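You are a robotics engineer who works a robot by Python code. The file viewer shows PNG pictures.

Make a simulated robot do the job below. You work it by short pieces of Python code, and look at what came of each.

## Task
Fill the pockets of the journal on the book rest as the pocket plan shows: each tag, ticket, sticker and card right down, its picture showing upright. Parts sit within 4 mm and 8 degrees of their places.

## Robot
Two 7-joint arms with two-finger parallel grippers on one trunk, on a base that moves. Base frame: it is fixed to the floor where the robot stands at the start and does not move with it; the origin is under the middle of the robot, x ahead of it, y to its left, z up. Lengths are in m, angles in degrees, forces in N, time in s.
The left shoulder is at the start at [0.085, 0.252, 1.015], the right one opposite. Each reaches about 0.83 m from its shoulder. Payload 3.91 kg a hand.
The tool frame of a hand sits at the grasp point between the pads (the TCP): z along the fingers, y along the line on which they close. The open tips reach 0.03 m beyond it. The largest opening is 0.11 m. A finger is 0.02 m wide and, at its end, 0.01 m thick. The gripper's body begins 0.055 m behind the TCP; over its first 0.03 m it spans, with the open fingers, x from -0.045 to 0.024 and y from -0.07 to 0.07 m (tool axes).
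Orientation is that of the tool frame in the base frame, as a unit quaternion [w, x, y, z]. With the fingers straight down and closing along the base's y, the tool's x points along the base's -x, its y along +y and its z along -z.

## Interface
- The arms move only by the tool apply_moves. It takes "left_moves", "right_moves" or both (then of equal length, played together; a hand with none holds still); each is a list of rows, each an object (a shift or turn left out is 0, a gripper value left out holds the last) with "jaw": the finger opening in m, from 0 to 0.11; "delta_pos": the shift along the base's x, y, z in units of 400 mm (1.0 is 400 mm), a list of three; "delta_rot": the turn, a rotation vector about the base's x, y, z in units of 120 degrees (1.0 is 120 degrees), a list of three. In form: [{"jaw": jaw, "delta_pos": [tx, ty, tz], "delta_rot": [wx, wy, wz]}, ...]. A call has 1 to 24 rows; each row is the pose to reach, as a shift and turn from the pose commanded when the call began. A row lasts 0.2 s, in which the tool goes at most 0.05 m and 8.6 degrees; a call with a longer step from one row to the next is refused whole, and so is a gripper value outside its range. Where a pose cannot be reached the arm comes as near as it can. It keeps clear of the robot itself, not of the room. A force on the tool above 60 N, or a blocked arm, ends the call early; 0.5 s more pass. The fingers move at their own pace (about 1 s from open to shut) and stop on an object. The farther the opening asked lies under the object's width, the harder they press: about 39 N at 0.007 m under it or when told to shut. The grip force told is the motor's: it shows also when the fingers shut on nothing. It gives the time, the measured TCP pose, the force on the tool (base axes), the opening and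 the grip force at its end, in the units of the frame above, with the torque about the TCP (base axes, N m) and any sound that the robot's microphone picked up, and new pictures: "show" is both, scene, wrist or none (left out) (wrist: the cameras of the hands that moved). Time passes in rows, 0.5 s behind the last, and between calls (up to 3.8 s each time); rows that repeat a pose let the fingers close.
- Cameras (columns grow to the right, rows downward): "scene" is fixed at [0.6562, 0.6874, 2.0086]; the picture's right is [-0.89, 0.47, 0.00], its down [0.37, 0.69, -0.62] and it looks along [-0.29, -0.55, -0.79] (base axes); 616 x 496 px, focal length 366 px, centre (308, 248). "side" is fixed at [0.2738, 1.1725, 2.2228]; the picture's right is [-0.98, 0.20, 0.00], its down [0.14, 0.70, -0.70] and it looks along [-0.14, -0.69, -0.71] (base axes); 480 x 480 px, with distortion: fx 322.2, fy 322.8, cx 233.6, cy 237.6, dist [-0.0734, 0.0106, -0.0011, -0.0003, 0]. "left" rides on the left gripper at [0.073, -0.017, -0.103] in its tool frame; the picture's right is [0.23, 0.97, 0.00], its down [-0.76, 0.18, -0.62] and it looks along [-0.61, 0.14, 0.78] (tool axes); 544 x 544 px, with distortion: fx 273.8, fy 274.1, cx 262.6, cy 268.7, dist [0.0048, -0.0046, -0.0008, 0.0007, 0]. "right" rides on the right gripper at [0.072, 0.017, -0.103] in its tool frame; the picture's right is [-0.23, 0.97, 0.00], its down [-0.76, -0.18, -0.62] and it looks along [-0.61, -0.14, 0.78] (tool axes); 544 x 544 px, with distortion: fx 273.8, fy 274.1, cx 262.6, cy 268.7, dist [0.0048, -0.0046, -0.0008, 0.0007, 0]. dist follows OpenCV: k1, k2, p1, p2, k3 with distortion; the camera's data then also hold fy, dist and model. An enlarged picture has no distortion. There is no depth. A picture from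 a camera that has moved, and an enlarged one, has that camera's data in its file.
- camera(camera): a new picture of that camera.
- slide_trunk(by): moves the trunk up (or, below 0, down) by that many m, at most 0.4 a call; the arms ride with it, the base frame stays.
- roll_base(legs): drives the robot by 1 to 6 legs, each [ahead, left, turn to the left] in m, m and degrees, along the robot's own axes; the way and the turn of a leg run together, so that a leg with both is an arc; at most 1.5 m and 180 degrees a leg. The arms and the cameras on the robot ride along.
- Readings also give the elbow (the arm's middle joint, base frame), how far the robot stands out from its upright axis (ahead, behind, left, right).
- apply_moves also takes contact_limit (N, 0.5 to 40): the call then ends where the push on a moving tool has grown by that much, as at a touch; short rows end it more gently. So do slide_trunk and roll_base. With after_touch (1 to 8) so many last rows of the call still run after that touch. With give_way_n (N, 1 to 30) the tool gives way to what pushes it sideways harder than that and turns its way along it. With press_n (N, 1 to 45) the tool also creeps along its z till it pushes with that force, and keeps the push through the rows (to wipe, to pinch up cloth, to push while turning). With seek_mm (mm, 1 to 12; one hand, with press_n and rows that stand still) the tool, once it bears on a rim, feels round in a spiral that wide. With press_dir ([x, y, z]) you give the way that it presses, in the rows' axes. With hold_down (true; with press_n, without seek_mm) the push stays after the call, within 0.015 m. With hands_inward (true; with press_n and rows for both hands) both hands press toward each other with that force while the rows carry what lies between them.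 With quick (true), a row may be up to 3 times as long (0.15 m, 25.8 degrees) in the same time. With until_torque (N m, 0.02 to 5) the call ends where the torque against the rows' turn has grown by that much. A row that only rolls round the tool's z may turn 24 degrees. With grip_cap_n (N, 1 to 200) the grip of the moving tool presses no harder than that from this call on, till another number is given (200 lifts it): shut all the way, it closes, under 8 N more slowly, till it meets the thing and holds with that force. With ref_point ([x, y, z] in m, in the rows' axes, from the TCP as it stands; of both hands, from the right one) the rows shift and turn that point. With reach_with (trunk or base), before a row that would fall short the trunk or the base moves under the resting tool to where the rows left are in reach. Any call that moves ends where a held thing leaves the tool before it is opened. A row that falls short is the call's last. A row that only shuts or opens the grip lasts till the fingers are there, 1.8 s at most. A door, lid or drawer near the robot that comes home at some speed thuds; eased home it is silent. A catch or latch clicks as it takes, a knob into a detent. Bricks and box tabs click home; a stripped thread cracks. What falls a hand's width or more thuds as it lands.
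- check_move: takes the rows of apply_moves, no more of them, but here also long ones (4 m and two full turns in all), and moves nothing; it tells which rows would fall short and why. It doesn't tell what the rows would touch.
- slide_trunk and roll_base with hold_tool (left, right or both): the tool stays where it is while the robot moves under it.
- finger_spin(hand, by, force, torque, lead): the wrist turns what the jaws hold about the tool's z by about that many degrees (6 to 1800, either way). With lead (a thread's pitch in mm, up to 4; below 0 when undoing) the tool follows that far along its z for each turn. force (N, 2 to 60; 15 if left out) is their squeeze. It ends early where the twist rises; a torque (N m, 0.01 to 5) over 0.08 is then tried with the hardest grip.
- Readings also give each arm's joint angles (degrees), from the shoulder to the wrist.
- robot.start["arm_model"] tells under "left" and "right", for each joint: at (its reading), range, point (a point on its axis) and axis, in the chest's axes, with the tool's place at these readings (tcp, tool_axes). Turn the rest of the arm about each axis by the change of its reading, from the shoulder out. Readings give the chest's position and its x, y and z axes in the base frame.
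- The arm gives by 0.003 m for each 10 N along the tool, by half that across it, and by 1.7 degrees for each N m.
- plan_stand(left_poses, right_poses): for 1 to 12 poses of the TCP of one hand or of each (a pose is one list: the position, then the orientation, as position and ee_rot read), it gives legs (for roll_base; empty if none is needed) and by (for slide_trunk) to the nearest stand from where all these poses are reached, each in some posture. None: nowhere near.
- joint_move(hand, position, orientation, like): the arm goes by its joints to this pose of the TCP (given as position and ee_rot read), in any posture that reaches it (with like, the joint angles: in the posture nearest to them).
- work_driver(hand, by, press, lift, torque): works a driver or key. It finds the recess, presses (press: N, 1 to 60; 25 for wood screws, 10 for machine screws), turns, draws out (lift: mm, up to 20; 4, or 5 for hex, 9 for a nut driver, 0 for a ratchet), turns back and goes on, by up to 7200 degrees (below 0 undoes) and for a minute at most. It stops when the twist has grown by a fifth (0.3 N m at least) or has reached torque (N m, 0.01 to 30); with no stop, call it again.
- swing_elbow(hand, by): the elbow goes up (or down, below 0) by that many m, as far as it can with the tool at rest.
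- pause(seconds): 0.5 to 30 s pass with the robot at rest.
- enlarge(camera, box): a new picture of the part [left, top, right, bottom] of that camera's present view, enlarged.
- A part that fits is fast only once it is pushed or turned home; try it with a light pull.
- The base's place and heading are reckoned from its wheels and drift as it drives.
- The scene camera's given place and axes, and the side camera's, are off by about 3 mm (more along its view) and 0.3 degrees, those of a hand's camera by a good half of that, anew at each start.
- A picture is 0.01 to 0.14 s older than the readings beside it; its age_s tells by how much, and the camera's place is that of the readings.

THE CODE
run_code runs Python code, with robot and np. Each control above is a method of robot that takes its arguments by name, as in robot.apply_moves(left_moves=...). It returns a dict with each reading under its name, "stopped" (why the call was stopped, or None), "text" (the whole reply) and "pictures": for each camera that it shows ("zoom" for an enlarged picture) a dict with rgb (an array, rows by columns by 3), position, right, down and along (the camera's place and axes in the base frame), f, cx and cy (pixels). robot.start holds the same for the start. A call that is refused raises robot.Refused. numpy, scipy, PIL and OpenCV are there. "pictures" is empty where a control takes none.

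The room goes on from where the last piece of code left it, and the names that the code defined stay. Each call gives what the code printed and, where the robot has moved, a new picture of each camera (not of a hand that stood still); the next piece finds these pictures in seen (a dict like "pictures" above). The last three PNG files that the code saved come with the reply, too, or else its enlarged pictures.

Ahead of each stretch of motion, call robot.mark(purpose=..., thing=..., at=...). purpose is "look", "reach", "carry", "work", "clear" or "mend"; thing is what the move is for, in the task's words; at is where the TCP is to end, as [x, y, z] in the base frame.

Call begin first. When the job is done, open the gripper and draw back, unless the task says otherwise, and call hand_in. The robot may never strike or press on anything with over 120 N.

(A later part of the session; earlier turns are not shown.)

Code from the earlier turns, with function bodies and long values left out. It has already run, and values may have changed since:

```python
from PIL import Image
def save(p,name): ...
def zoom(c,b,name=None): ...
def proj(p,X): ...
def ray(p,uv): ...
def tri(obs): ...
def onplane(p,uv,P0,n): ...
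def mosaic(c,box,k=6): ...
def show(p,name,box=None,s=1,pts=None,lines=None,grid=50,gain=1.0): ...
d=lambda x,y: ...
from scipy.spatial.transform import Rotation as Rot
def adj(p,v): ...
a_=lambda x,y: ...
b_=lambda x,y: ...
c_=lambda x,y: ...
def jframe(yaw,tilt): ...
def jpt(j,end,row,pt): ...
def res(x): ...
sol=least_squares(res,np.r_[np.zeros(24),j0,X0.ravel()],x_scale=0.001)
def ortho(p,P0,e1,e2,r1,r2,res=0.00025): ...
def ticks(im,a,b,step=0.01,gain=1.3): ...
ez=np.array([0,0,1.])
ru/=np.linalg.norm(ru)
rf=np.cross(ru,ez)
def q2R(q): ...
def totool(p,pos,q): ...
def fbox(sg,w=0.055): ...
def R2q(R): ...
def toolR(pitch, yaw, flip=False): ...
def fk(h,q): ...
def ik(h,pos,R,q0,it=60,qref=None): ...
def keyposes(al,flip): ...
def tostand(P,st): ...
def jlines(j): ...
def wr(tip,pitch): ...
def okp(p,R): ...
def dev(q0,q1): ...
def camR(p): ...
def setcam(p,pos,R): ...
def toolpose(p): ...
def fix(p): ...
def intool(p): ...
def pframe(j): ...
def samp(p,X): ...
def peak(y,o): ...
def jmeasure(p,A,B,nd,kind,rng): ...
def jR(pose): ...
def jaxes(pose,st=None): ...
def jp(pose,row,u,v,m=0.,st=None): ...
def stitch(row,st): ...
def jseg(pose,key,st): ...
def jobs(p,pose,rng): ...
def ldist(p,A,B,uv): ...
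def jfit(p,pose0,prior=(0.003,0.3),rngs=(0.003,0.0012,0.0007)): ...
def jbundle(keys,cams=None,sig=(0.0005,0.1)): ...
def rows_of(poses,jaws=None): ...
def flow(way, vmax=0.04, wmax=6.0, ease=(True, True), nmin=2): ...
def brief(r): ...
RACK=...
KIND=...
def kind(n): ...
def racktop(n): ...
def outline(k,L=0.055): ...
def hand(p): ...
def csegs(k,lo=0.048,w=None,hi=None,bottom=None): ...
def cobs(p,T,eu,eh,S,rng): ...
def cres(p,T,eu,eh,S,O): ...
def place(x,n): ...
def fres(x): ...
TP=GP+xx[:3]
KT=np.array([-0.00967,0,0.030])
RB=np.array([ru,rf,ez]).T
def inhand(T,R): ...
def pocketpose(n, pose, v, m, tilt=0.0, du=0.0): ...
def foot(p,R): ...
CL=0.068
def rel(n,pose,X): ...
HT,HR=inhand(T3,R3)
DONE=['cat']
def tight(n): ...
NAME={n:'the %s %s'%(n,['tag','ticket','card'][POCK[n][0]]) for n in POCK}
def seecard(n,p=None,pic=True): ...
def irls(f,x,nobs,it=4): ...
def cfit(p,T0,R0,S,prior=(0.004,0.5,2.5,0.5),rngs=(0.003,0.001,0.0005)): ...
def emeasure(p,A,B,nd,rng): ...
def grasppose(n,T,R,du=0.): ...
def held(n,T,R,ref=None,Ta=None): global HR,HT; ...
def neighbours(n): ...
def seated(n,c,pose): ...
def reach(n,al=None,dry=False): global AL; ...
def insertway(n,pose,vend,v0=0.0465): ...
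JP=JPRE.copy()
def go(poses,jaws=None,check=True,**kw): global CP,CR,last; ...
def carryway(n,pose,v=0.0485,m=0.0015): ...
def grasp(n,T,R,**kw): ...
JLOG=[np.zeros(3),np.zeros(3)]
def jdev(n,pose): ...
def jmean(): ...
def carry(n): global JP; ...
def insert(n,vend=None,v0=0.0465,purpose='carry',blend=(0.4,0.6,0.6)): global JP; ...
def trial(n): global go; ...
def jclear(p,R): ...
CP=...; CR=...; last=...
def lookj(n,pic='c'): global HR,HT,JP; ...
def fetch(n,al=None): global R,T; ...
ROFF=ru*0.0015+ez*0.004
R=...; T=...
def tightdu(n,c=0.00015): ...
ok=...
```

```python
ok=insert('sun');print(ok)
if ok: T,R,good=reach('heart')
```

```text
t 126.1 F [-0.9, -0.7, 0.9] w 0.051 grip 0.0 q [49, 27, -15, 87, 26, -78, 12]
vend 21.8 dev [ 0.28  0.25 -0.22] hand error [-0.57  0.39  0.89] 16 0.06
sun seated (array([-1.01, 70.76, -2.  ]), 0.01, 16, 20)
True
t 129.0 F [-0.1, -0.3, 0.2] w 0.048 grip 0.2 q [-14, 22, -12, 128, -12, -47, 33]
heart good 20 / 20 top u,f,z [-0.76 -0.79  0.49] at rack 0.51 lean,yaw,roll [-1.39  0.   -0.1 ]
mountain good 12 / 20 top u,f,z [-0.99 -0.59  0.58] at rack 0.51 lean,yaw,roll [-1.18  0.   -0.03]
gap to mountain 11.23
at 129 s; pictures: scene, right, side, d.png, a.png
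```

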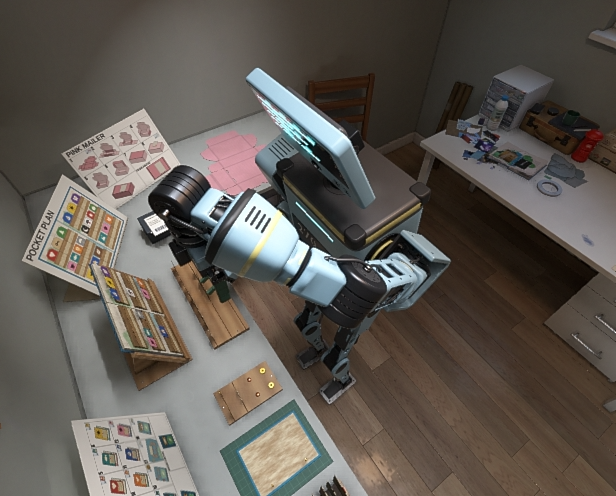

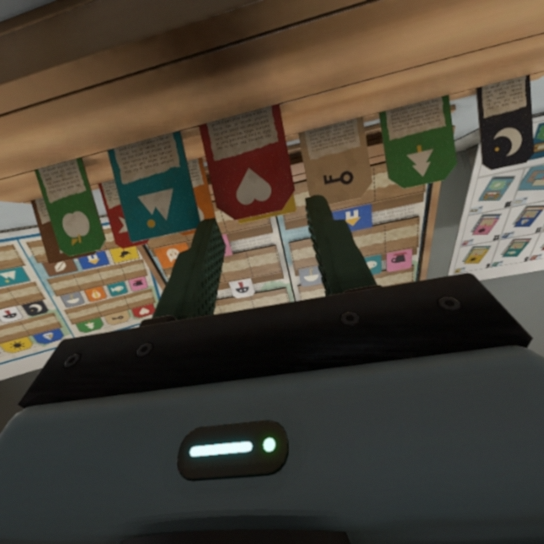

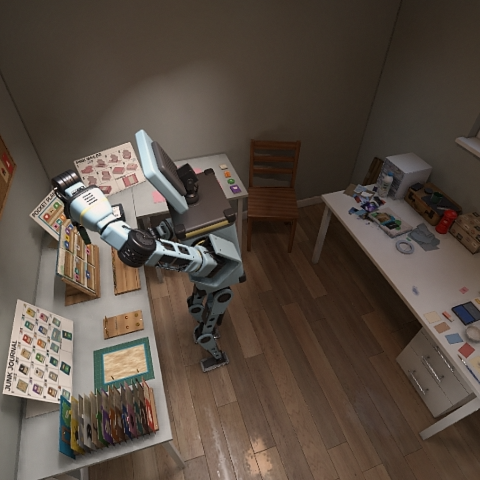

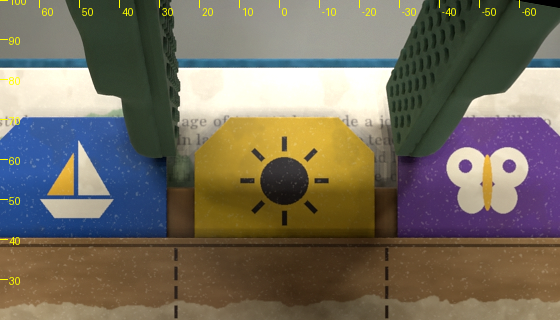

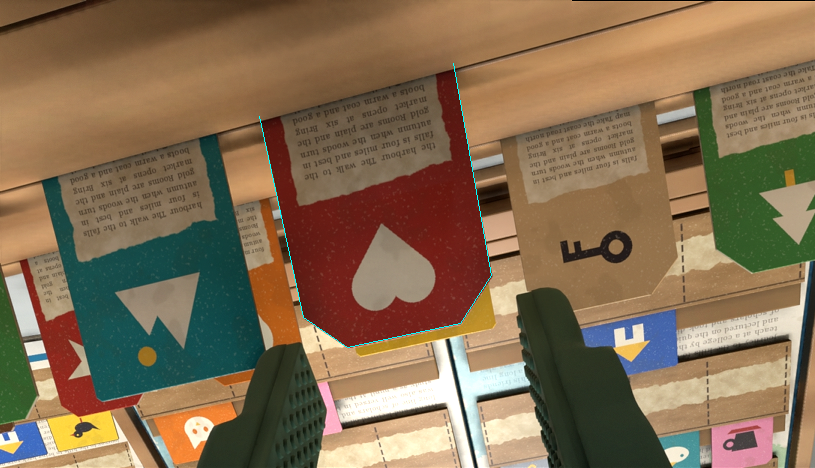

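```python
PD=0.0039
ok=grasp('heart',T+ru*0.0004,R);print(ok)
if ok: ok=carry('heart');print(ok)
```

```text
t 131.2 F [-0.7, 0.3, 0.3] w 0.0447 grip 3.5 q [-14, 21, -12, 124, -14, -42, 33]
held 19 / 20 [ 0.08  0.23 -1.13] [0.42 0.03 0.34] tip in card [ -0.12 -10.34   4.38] y 0.08
True
t 134.7 F [-0.1, 0.8, -0.2] w 0.0447 grip 3.6 q [58, -1, -22, 81, 2, -89, 22]
journal [ 6.22 61.89  0.2 ] 14 0.08 | card 21 / 24 [-0.1   0.17  1.39] [ 1.2  -0.05  0.14]
top [ -0.47 117.36   2.68] foot [-0.39 49.36  1.78] tip in card [ -0.05 -10.44   3.2 ]
dev [ 0.32 -0.53  0.1 ] mean [-0.12  0.1   0.34]
True
at 135 s; pictures: scene, right, side, b.png, c.png
```

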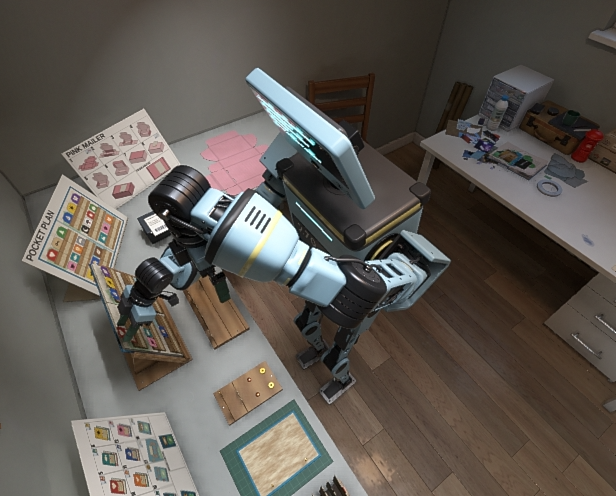

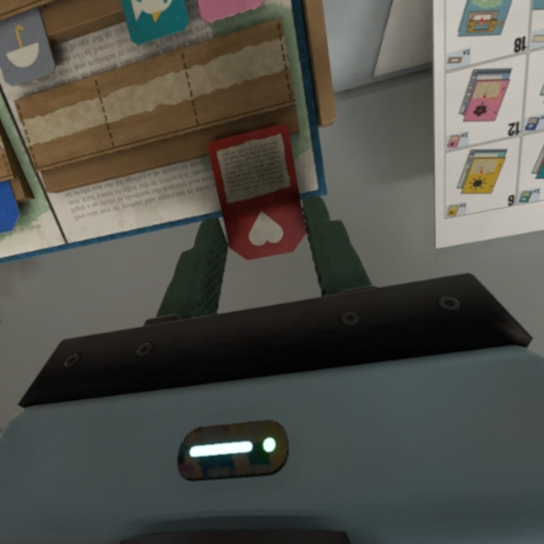

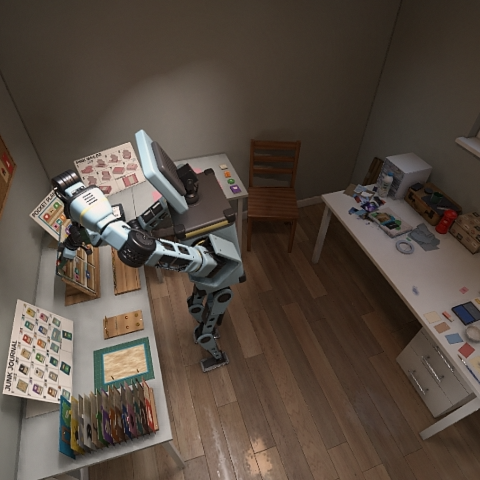

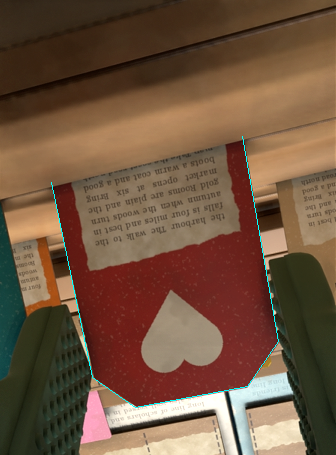

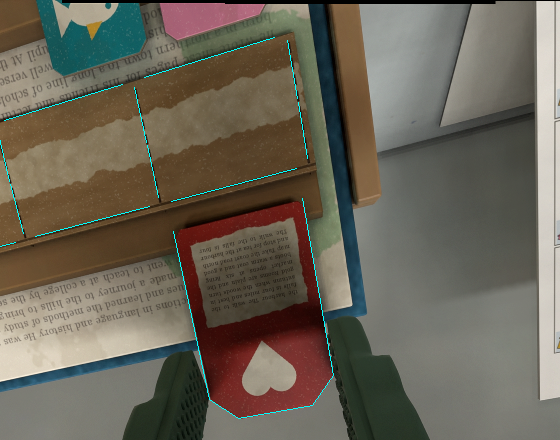

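```python
PD=0.0042
ok=insert('heart') and fetch('mountain');print(ok)
```

```text
t 137.1 F [0.1, -0.3, -0.4] w 0.0507 grip 0.0 q [53, 0, -23, 83, 0, -86, 23]
vend 16.0 dev [0.07 0.51 0.24] hand error [-0.01 -0.79 -0.04] 10 0.1
heart seated (array([ 0.23, 70.8 , -2.  ]), -0.01, 20, 20)
t 140.1 F [-0.7, 0.0, -0.5] w 0.0507 grip 0.0 q [-17, 27, -3, 126, -2, -42, 29]
mountain good 16 / 20 top u,f,z [ 0.76 -2.15  0.24] at rack -1.13 lean,yaw,roll [-1.08 -0.01  0.1 ]
t 142.3 F [0.1, 0.4, -0.1] w 0.0446 grip 7.5 q [-17, 26, -4, 124, -4, -39, 29]
held 20 / 20 [ 0.01 -0.88 -0.78] [-0.25 -0.03 -0.28] tip in card [ 0.01 -3.76  5.68] y 0.01
t 144.9 F [0.0, 0.0, -0.7] w 0.0446 grip 7.8 q [35, 26, -18, 96, 20, -76, 20]
journal [ 5.93 62.1   0.46] 42 0.08 | card 24 / 24 [ 0.03  0.09 -0.39] [-0.69 -0.09  0.02]
top [ -0.15 116.53   4.17] foot [-0.38 48.6   1.27] tip in card [-0.01 -3.93  6.02]
dev [0.34 0.15 0.1 ] mean [-0.08  0.13  0.32]
True
at 145 s; pictures: scene, right, side, a.png, b.png, c.png
```

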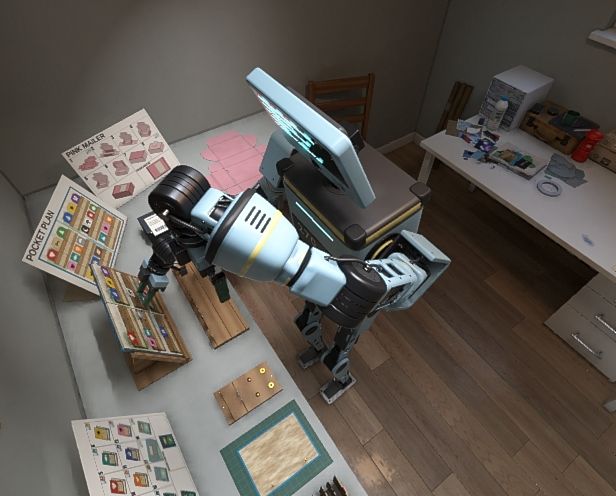

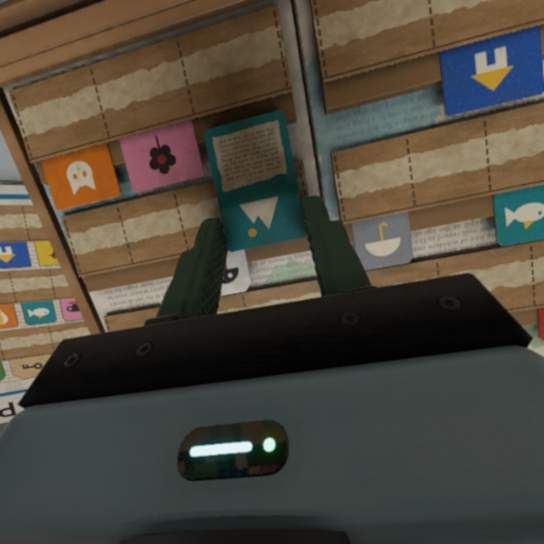

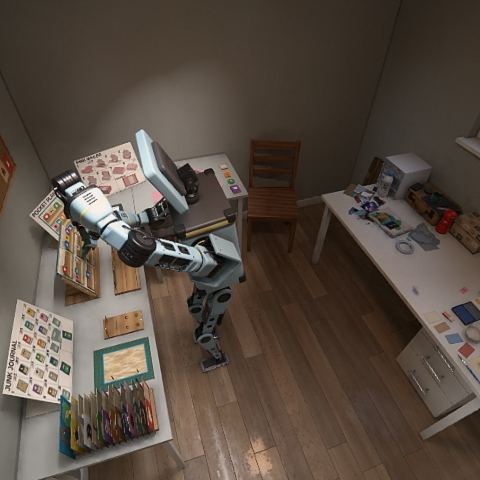

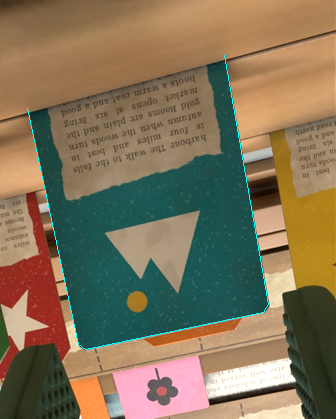

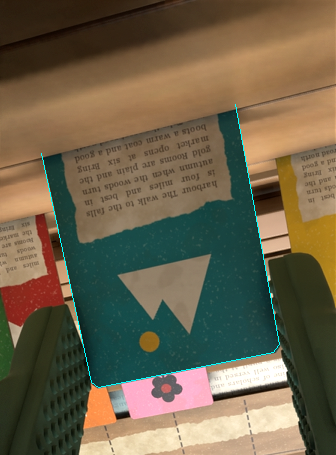

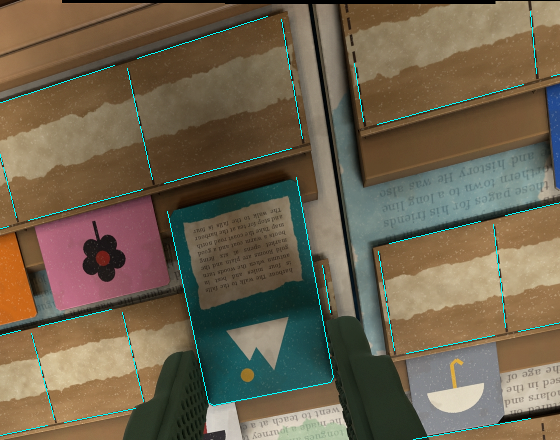

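```python
ok=insert('mountain') and fetch('apple');print(ok)
```

```text
t 147.1 F [0.2, 0.1, -0.6] w 0.0505 grip 0.1 q [33, 25, -19, 94, 19, -73, 20]
vend 21.9 dev [0.37 0.1  1.09] hand error [-0.28  0.05 -0.9 ] 31 0.15
mountain seated (array([-1.05, 71.01, -2.  ]), 0.06, 20, 20)
t 149.4 F [0.3, -0.4, -0.1] w 0.0383 grip 0.1 q [-20, 33, 4, 123, 9, -36, 26]
apple good 19 / 20 top u,f,z [-0.24  1.33  0.88] at rack 0.5 lean,yaw,roll [ 0.89 -0.   -0.09]
t 151.4 F [-0.9, -0.4, 0.3] w 0.0317 grip 5.4 q [-19, 31, 3, 120, 8, -33, 25]
held 20 / 20 [-0.07 -1.26 -0.81] [ 0.34 -0.05  0.56] tip in card [ 0.03 -5.13  6.08] y -0.07
t 154.3 F [0.6, -0.3, -0.6] w 0.0317 grip 5.7 q [44, 39, -18, 87, 36, -70, 13]
journal [ 6.38 61.84 -0.04] 19 0.04 | card 22 / 24 [ 0.03  0.04 -0.16] [-0.79 -0.23  0.02]
top [ -0.19 117.66   3.59] foot [-0.16 49.74  0.27] tip in card [ 0.02 -5.26  6.17]
dev [ 0.15 -1.03  0.82] mean [-0.05  0.07  0.38]
True
at 154 s; pictures: scene, right, side, a.png, b.png, c.png
```

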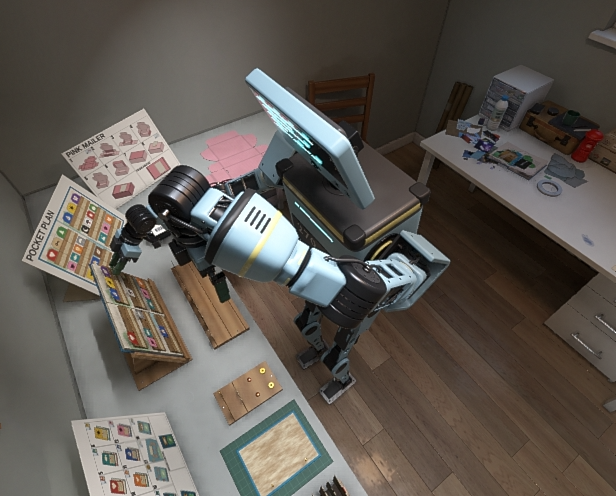

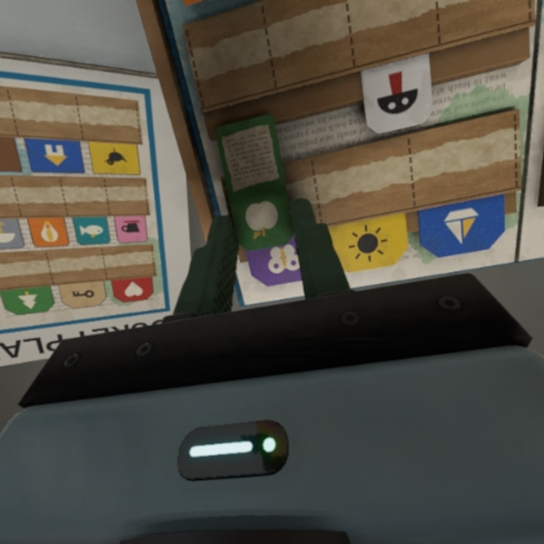

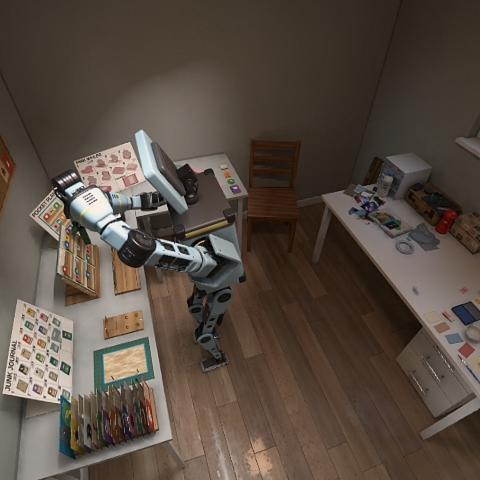

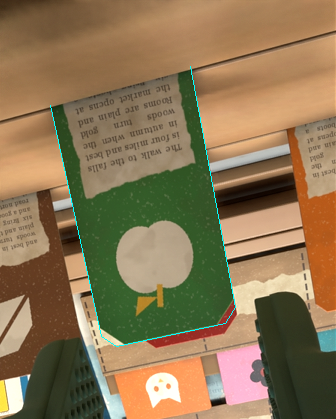

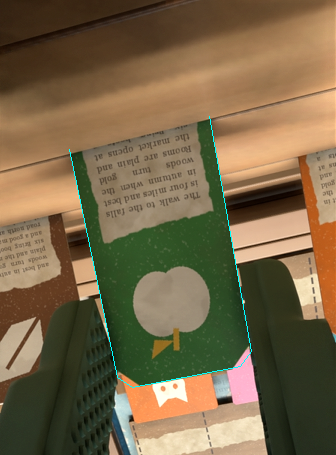

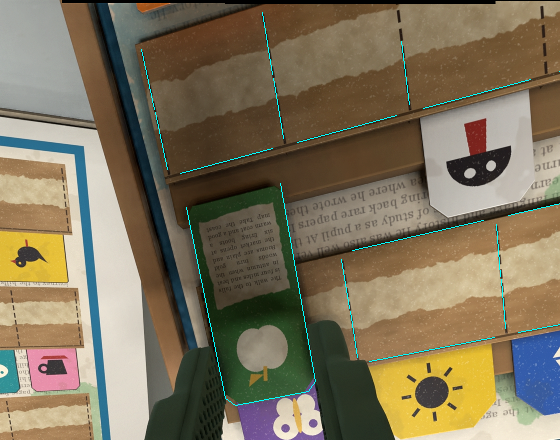

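```python
ok=insert('apple');print(ok)
p=zoom('scene',[95,195,198,278]);q=adj(p,sol.x[0:6])
def ring(r):
    t=np.linspace(0,2*np.pi,40);return [CP+CR@(TP+r*np.array([np.cos(a),0,np.sin(a)])) for a in t]
show(q,'a',s=2,gain=1.8,grid=0,lines=[ring(0.02),ring(0.04),[CP+CR@KT,CP+CR@np.array([0,0,-0.19])]],pts=[CP+CR@TP])
p=zoom('scene',[160,160,263,243]);Image.fromarray(np.clip(p['rgb']*1.8,0,255).astype(np.uint8)).save('b.png')
p=zoom('side',[60,175,140,255]);Image.fromarray(np.clip(p['rgb']*1.8,0,255).astype(np.uint8)).save('c.png')
```

```text
t 156.7 F [-0.1, 0.7, 0.1] w 0.0374 grip 0.0 q [41, 39, -18, 86, 35, -68, 13]
vend 16.0 dev [-0.21 -0.32  1.11] hand error [ 0.24 -0.27 -0.46] 17 0.24
apple seated (array([-0.08, 70.96, -2.  ]), -0.09, 20, 20)
True
at 157 s; pictures: scene, right, side, a.png, b.png, c.png
```

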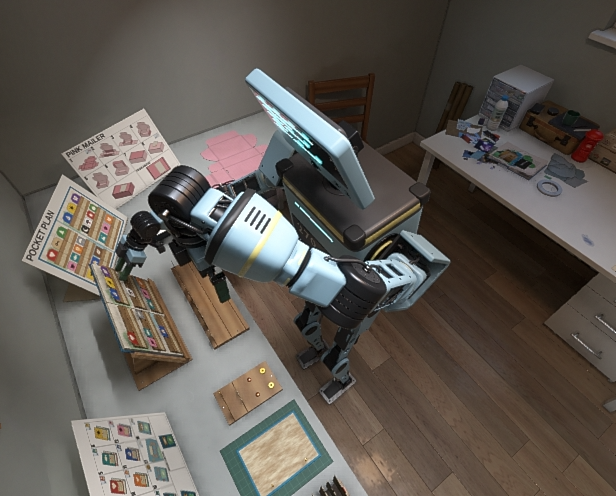

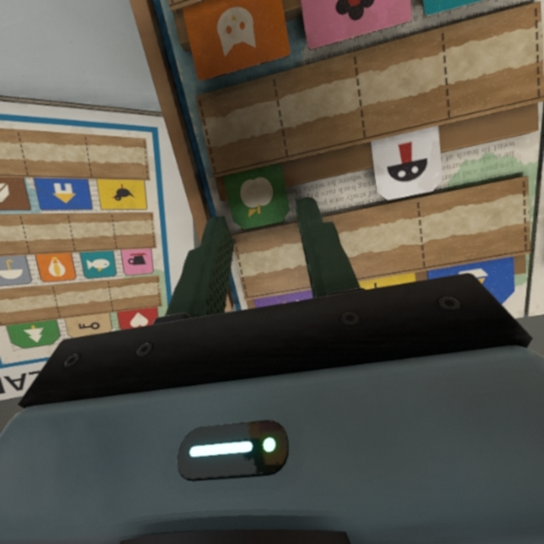

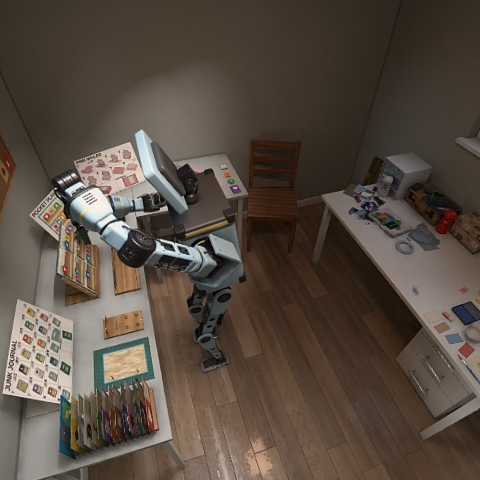

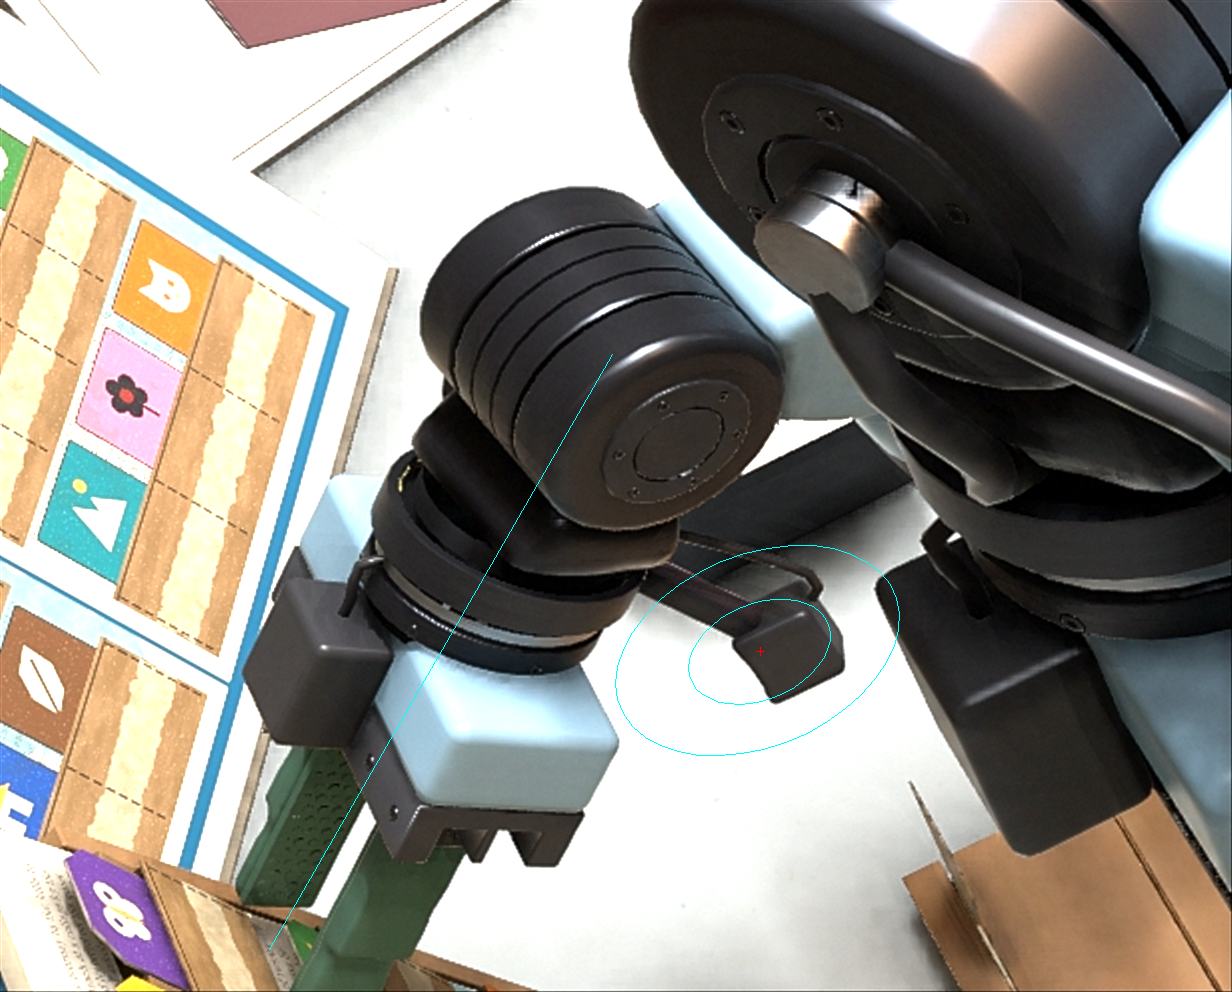

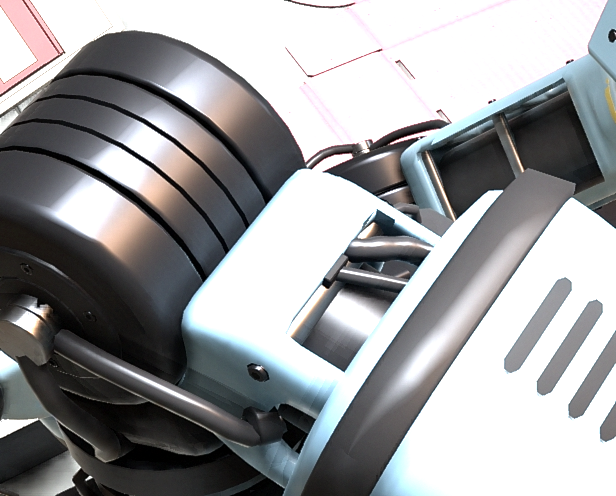

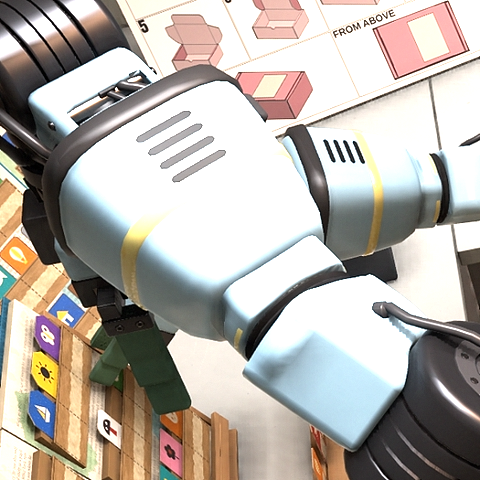

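```python
def pathclear(n,P):
    A=[(CP,CR)]+list(P);w=kind(n)['w']/2;best=1
    loc=np.array([HT+HR[:,0]*a-HR[:,1]*b for a in np.linspace(-w,w,7) for b in np.linspace(0,CL,8)])
    for (a,Ra),(b,Rb) in zip(A[:-1],A[1:]):
        for t in np.linspace(0,1,6):
            X=(a+loc@Ra.T)*(1-t)+(b+loc@Rb.T)*t
            for m in RACK:
                if m in DONE or m==n: continue
                q=(X-racktop(m)-ROFF)@RB
                dd=np.sqrt(np.maximum(abs(q[:,0])-kind(m)['w']/2,0)**2+np.maximum(abs(q[:,1])-0.002,0)**2+np.maximum(q[:,2],0)**2).min();best=min(best,dd)
    return best
def carryway(n,pose,v=0.0485,m=0.0015):
    K0=CP+CR@KT;K1,R1=pocketpose(n,pose,v,m,tilt=2.0);U,Sp,Np,S=jaxes(pose)
    du=(K1-K0)@ru;dz=K1[2]-K0[2]
    sl=lambda t:Rot.from_rotvec(Rot.from_matrix(R1@CR.T).as_rotvec()*t).as_matrix()@CR
    way=[(K0+(CR@HR[:,1])*0.021,CR),(K0+ez*max(0.066,0.045+dz*0.22)+rf*0.026+ru*np.clip(du*0.08,-0.012,0.012),sl(0.2))]
    return way+[(K1+Np*0.030+Sp*0.024-U*du*0.05,sl(0.96)),(K1+Np*0.005+Sp*0.015,R1),(K1,R1)]
def carry(n):
    global JP
    JP=jmean();P=flow(carryway(n,JP),vmax=0.038);cl=pathclear(n,P);print('path clear',round(cl*1000,1))
    if cl<0.007: return False
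    robot.mark(purpose='carry',thing=NAME[n],at=[float(v) for v in P[-1][0]])
    r=go(P)
    ok=r['stopped'] is None and lookj(n)
    if ok: JLOG.append(jdev(n,JP));print('dev',(JLOG[-1]*1000).round(2),'mean',(np.mean(JLOG,0)*1000).round(2))
    return ok
KIND[1]['hc']=-0.007;PD=0.0039
reach('star',dry=True)
ok=fetch('star');print(ok)
```

```text
[[-147.6368  223.8786  159.0788]
 [-147.4247  205.8302  168.0156]
 [-141.8091  176.3735  158.146 ]
 [-134.0594  148.821   139.1551]
 [-126.2438  118.359   124.7038]
 [-118.3403   85.9773  113.7481]
 [-112.2056   60.8423   95.0462]
 [-112.       60.       74.7765]
 [-112.       60.       67.6   ]]
t 158.8 F [-0.3, -0.4, 0.1] w 0.0374 grip 0.1 q [-8, 36, -2, 116, 9, -38, 29]
star good 20 / 20 top u,f,z [-0.35  1.7  -0.46] at rack 0.41 lean,yaw,roll [1.38 0.   0.07]
t 160.8 F [-0.7, 0.4, 1.0] w 0.0317 grip 4.3 q [-8, 34, -3, 112, 8, -35, 28]
held 20 / 20 [ 0.05 -0.8   0.38] [ 0.46 -0.05 -0.48] tip in card [ 0.01 -7.31  5.37] y 0.05
path clear 16.7
t 163.4 F [0.5, 0.0, -0.6] w 0.0317 grip 4.5 q [44, 36, -19, 91, 31, -72, 18]
journal [ 6.34 62.01  0.19] 25 0.08 | card 22 / 24 [ 0.06  0.08 -0.19] [-1.18 -0.13 -0.01]
top [  0.24 116.28   3.77] foot [ 0.18 48.38  0.19] tip in card [-0.04 -7.51  5.4 ]
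dev [-0.19  0.31  0.5 ] mean [-0.06  0.06  0.42]
True
at 163 s; pictures: scene, right, side, a.png, b.png, c.png
```

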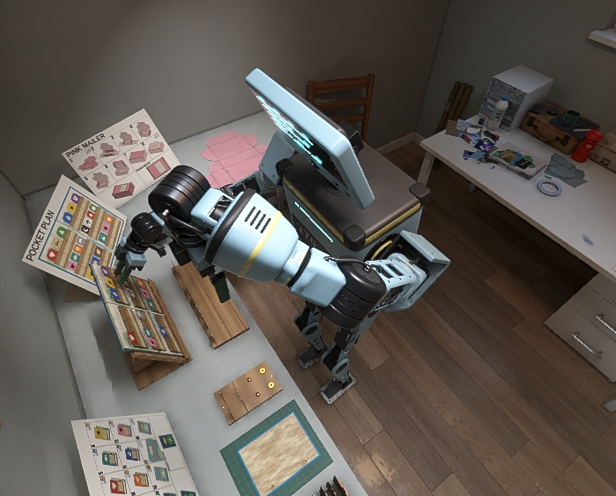

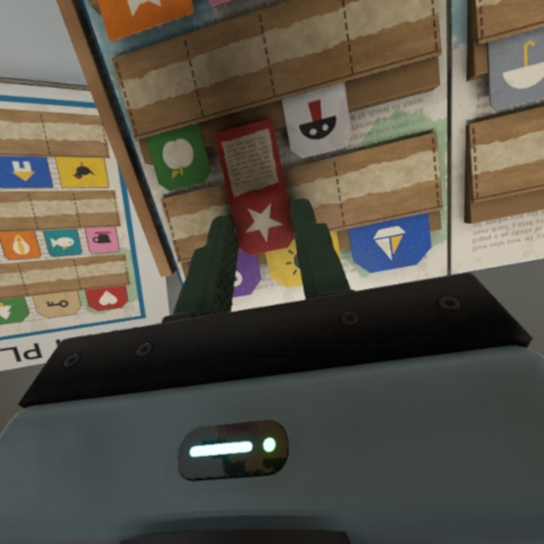

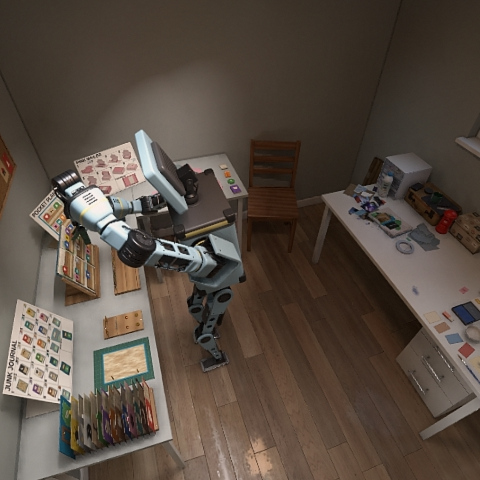

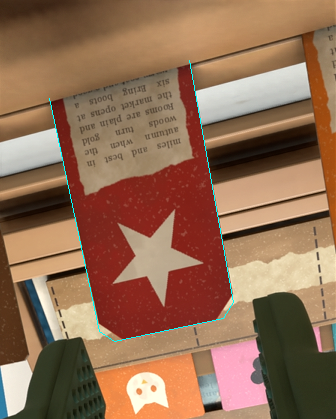

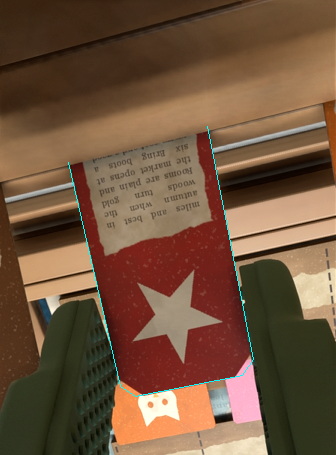

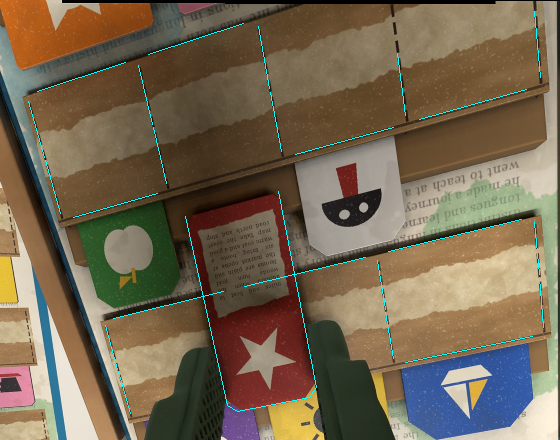

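```python
ok=insert('star') and fetch('leaf');print(ok)
```

```text
t 165.6 F [0.6, -0.4, 0.9] w 0.0378 grip 0.1 q [42, 36, -19, 89, 32, -70, 17]
vend 24.4 dev [0.5  0.02 0.52] hand error [-0.61  0.19 -0.05] 28 0.08
star seated (array([-0.41, 70.95, -2.  ]), -0.03, 20, 20)
t 167.8 F [0.0, -0.2, -0.2] w 0.0506 grip 0.0 q [-11, 41, 3, 112, 19, -32, 24]
leaf good 20 / 20 top u,f,z [-1.48 -3.24  0.94] at rack -2.1 lean,yaw,roll [-1.22  0.01  0.14]
t 170.3 F [-0.5, 0.9, -0.4] w 0.0446 grip 4.7 q [-11, 40, 2, 109, 19, -30, 23]
held 19 / 20 [ 0.01  0.51 -1.43] [-0.22  0.01 -0.61] tip in card [ 0.01 -3.07  4.01] y 0.01
path clear 48.8
t 173.0 F [-0.1, 0.0, -0.5] w 0.0447 grip 4.6 q [39, 22, -27, 97, 14, -79, 30]
journal [ 5.99 61.8   0.39] 44 0.09 | card 24 / 24 [ 0.1   0.04 -0.72] [-0.91 -0.31 -0.07]
top [ -0.16 116.22   5.62] foot [-0.46 48.31  2.11] tip in card [-0.06 -3.18  4.68]
dev [ 0.47  0.3  -0.54] mean [-0.02  0.07  0.39]
True
at 173 s; pictures: scene, right, side, a.png, b.png, c.png
```

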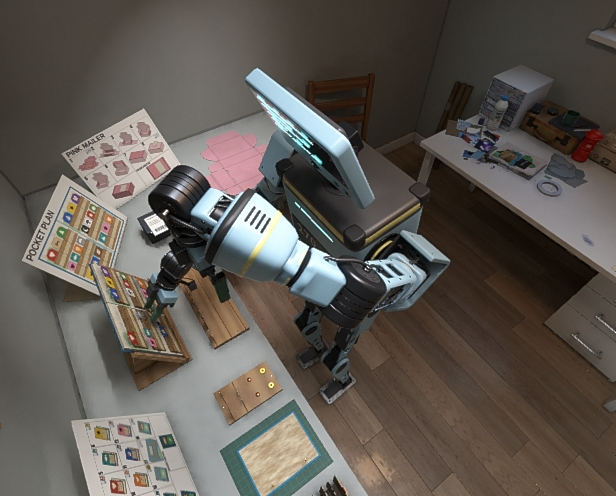

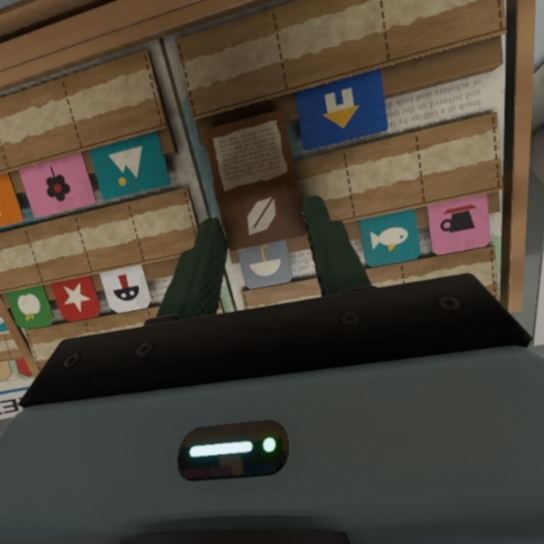

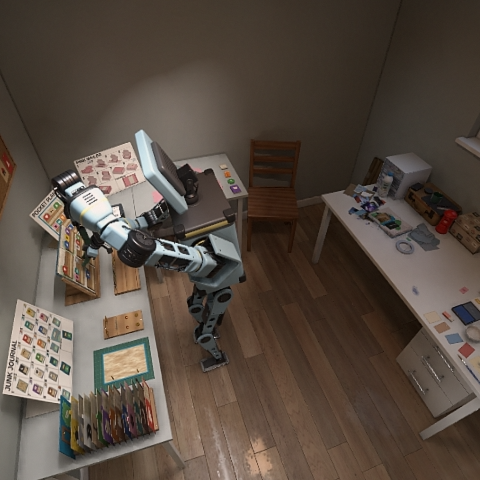

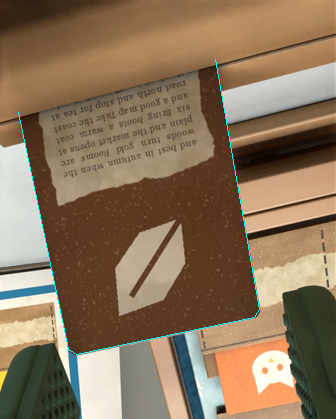

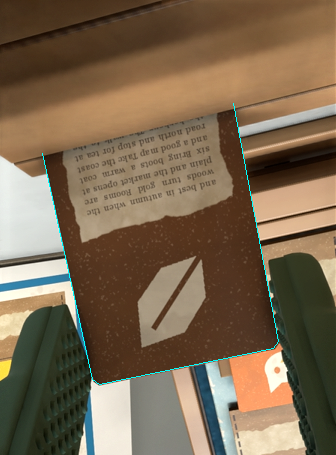

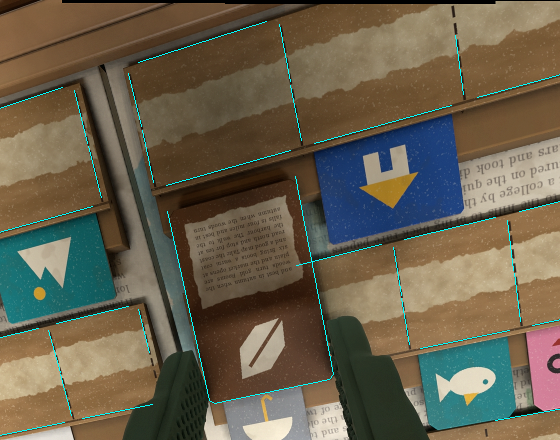

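```python
ok=insert('leaf') and fetch('balloon');print(ok)
```

```text
t 175.4 F [-0.2, -0.9, 0.0] w 0.0508 grip 0.0 q [36, 22, -28, 95, 14, -75, 30]
vend 18.8 dev [ 0.01  1.01 -0.1 ] hand error [ 0.17 -0.8  -0.07] 29 0.12
leaf seated (array([-0.21, 71.01, -2.  ]), -0.11, 20, 20)
t 177.4 F [-0.3, 0.2, -0.6] w 0.0378 grip 0.0 q [-3, 37, -14, 119, -4, -44, 42]
balloon good 18 / 20 top u,f,z [ 0.1   0.07 -0.86] at rack -1.08 lean,yaw,roll [ 1.23 -0.   -0.12]
t 179.4 F [0.3, -0.6, -0.1] w 0.0316 grip 3.9 q [-4, 35, -14, 115, -7, -40, 42]
held 19 / 20 [-0.05  0.77  1.26] [0.06 0.04 0.48] tip in card [-0.   -8.27  3.77] y -0.05
path clear 14.8
t 182.3 F [0.2, 0.3, 0.4] w 0.0316 grip 4.1 q [48, 18, -31, 93, 14, -82, 31]
journal [ 5.95 61.96  0.35] 39 0.11 | card 23 / 24 [0.03 0.24 0.1 ] [0.3  0.06 0.  ]
top [ -0.89 116.91   4.44] foot [-1.11 48.93  2.56] tip in card [-0.04 -8.49  3.71]
dev [ 1.15 -0.08 -0.45] mean [0.03 0.1  0.33]
True
at 182 s; pictures: scene, right, side, a.png, b.png, c.png
```

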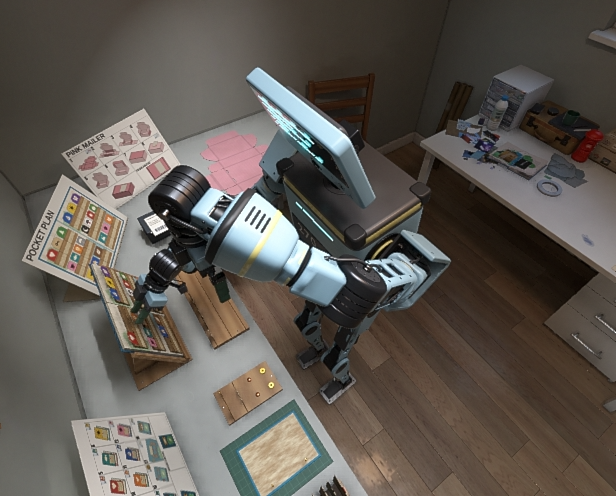

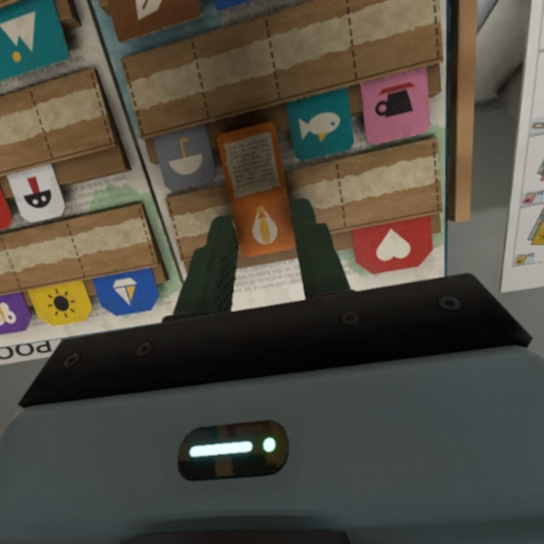

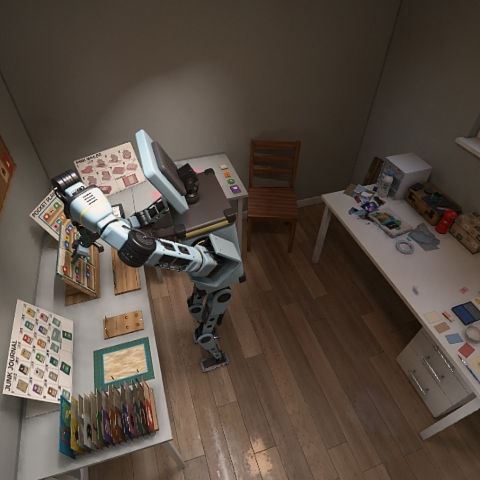

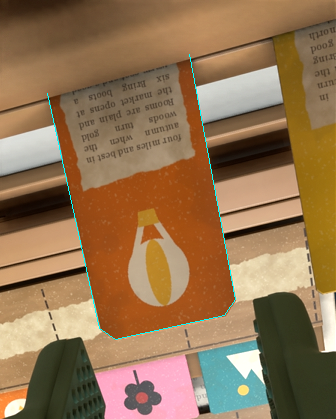

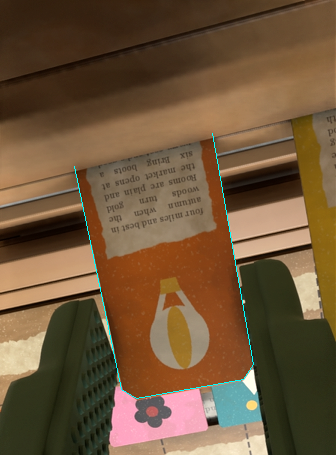

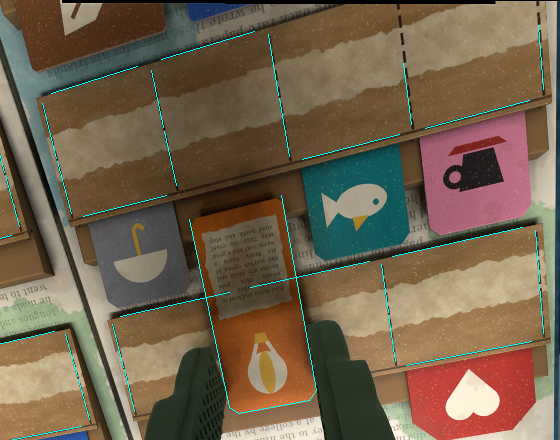

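```python
PD=0.0042
ok=insert('balloon') and fetch('moon');print(ok)
```

```text
t 184.5 F [-0.5, 0.2, 0.0] w 0.0377 grip 0.1 q [45, 18, -31, 92, 12, -79, 31]
vend 22.5 dev [ 0.71 -0.08  0.56] hand error [-0.23  0.07 -0.7 ] 31 0.1
balloon seated (array([-0.25, 70.92, -2.  ]), -0.1, 16, 20)
t 186.8 F [-0.6, -0.5, -0.7] w 0.0377 grip 0.3 q [15, 17, -48, 112, -31, -67, 57]
moon good 20 / 20 top u,f,z [-0.2   2.73 -0.35] at rack 1.35 lean,yaw,roll [ 1.47  0.01 -0.15]
t 189.4 F [0.2, 0.0, 1.1] w 0.0317 grip 4.4 q [15, 17, -48, 109, -32, -64, 60]
held 19 / 20 [-0.06 -0.71  0.5 ] [ 0.38 -0.01  0.28] tip in card [ 0.05 -7.45  5.57] y -0.06
path clear 14.5
t 192.4 F [0.5, 0.2, -0.8] w 0.0317 grip 5.1 q [45, 27, -23, 94, 22, -77, 23]
journal [ 6.13 61.96  0.12] 39 0.11 | card 23 / 24 [ 0.06 -0.02 -0.5 ] [-0.48 -0.2  -0.05]
top [  0.14 115.28   3.74] foot [-0.03 47.34  0.92] tip in card [ 0.01 -7.48  6.01]
dev [0.1  1.24 0.84] mean [0.06 0.14 0.36]
True
at 192 s; pictures: scene, right, side, a.png, b.png, c.png
```

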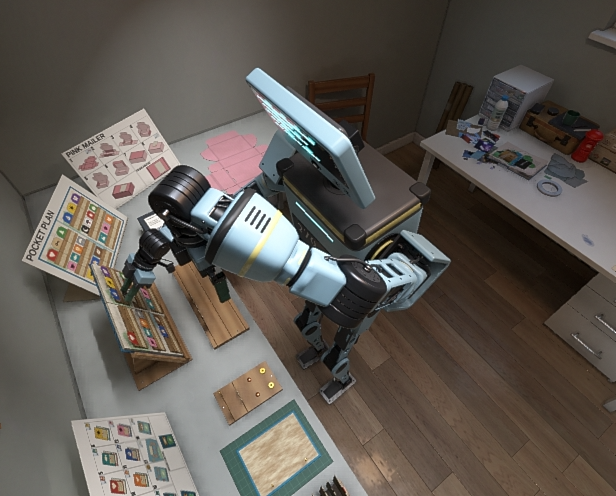

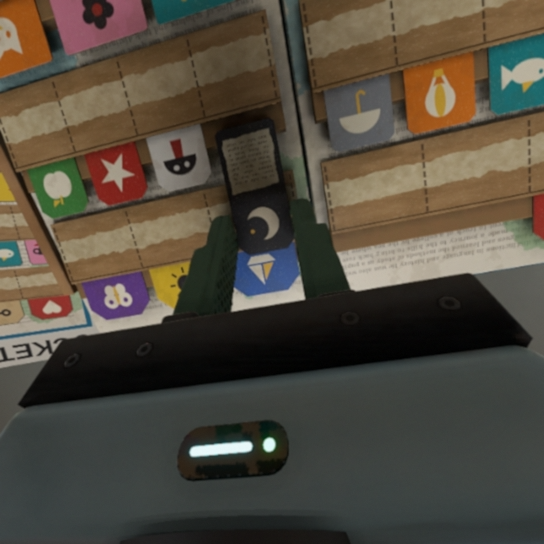

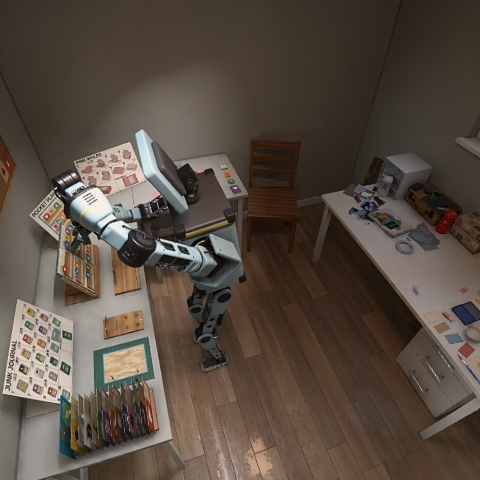

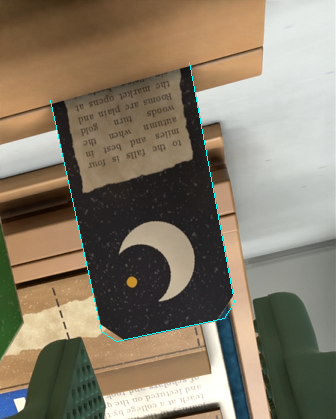

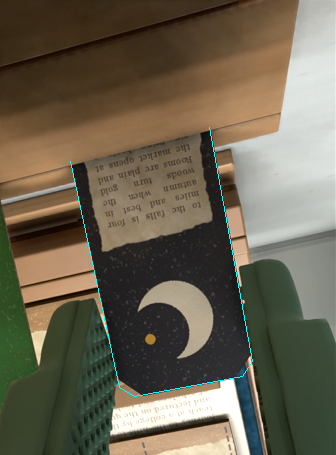

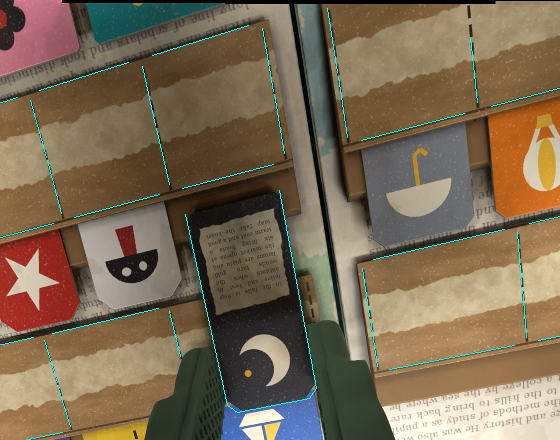

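```python
ok=insert('moon');print(ok)
if ok: T,R,good=reach('bird')
```

```text
t 195.1 F [-0.1, -0.3, 0.2] w 0.0386 grip 0.0 q [43, 27, -23, 93, 22, -75, 23]
vend 25.4 dev [-0.42  0.61  0.88] hand error [ 0.49  0.19 -0.23] 29 0.1
moon seated (array([ 0.61, 70.88, -2.  ]), -0.07, 20, 20)
True
t 197.4 F [0.2, -0.2, 0.7] w 0.0485 grip 0.0 q [-1, 30, -20, 120, -11, -50, 42]
bird good 19 / 20 top u,f,z [ 1.05 -1.96 -1.56] at rack -0.93 lean,yaw,roll [-1.1  -0.01 -0.12]
key good 19 / 20 top u,f,z [ 0.9  -2.47 -1.69] at rack -1.09 lean,yaw,roll [-1.47  0.03 -0.11]
gap to key 10.86
at 197 s; pictures: scene, right, side, d.png, a.png
```

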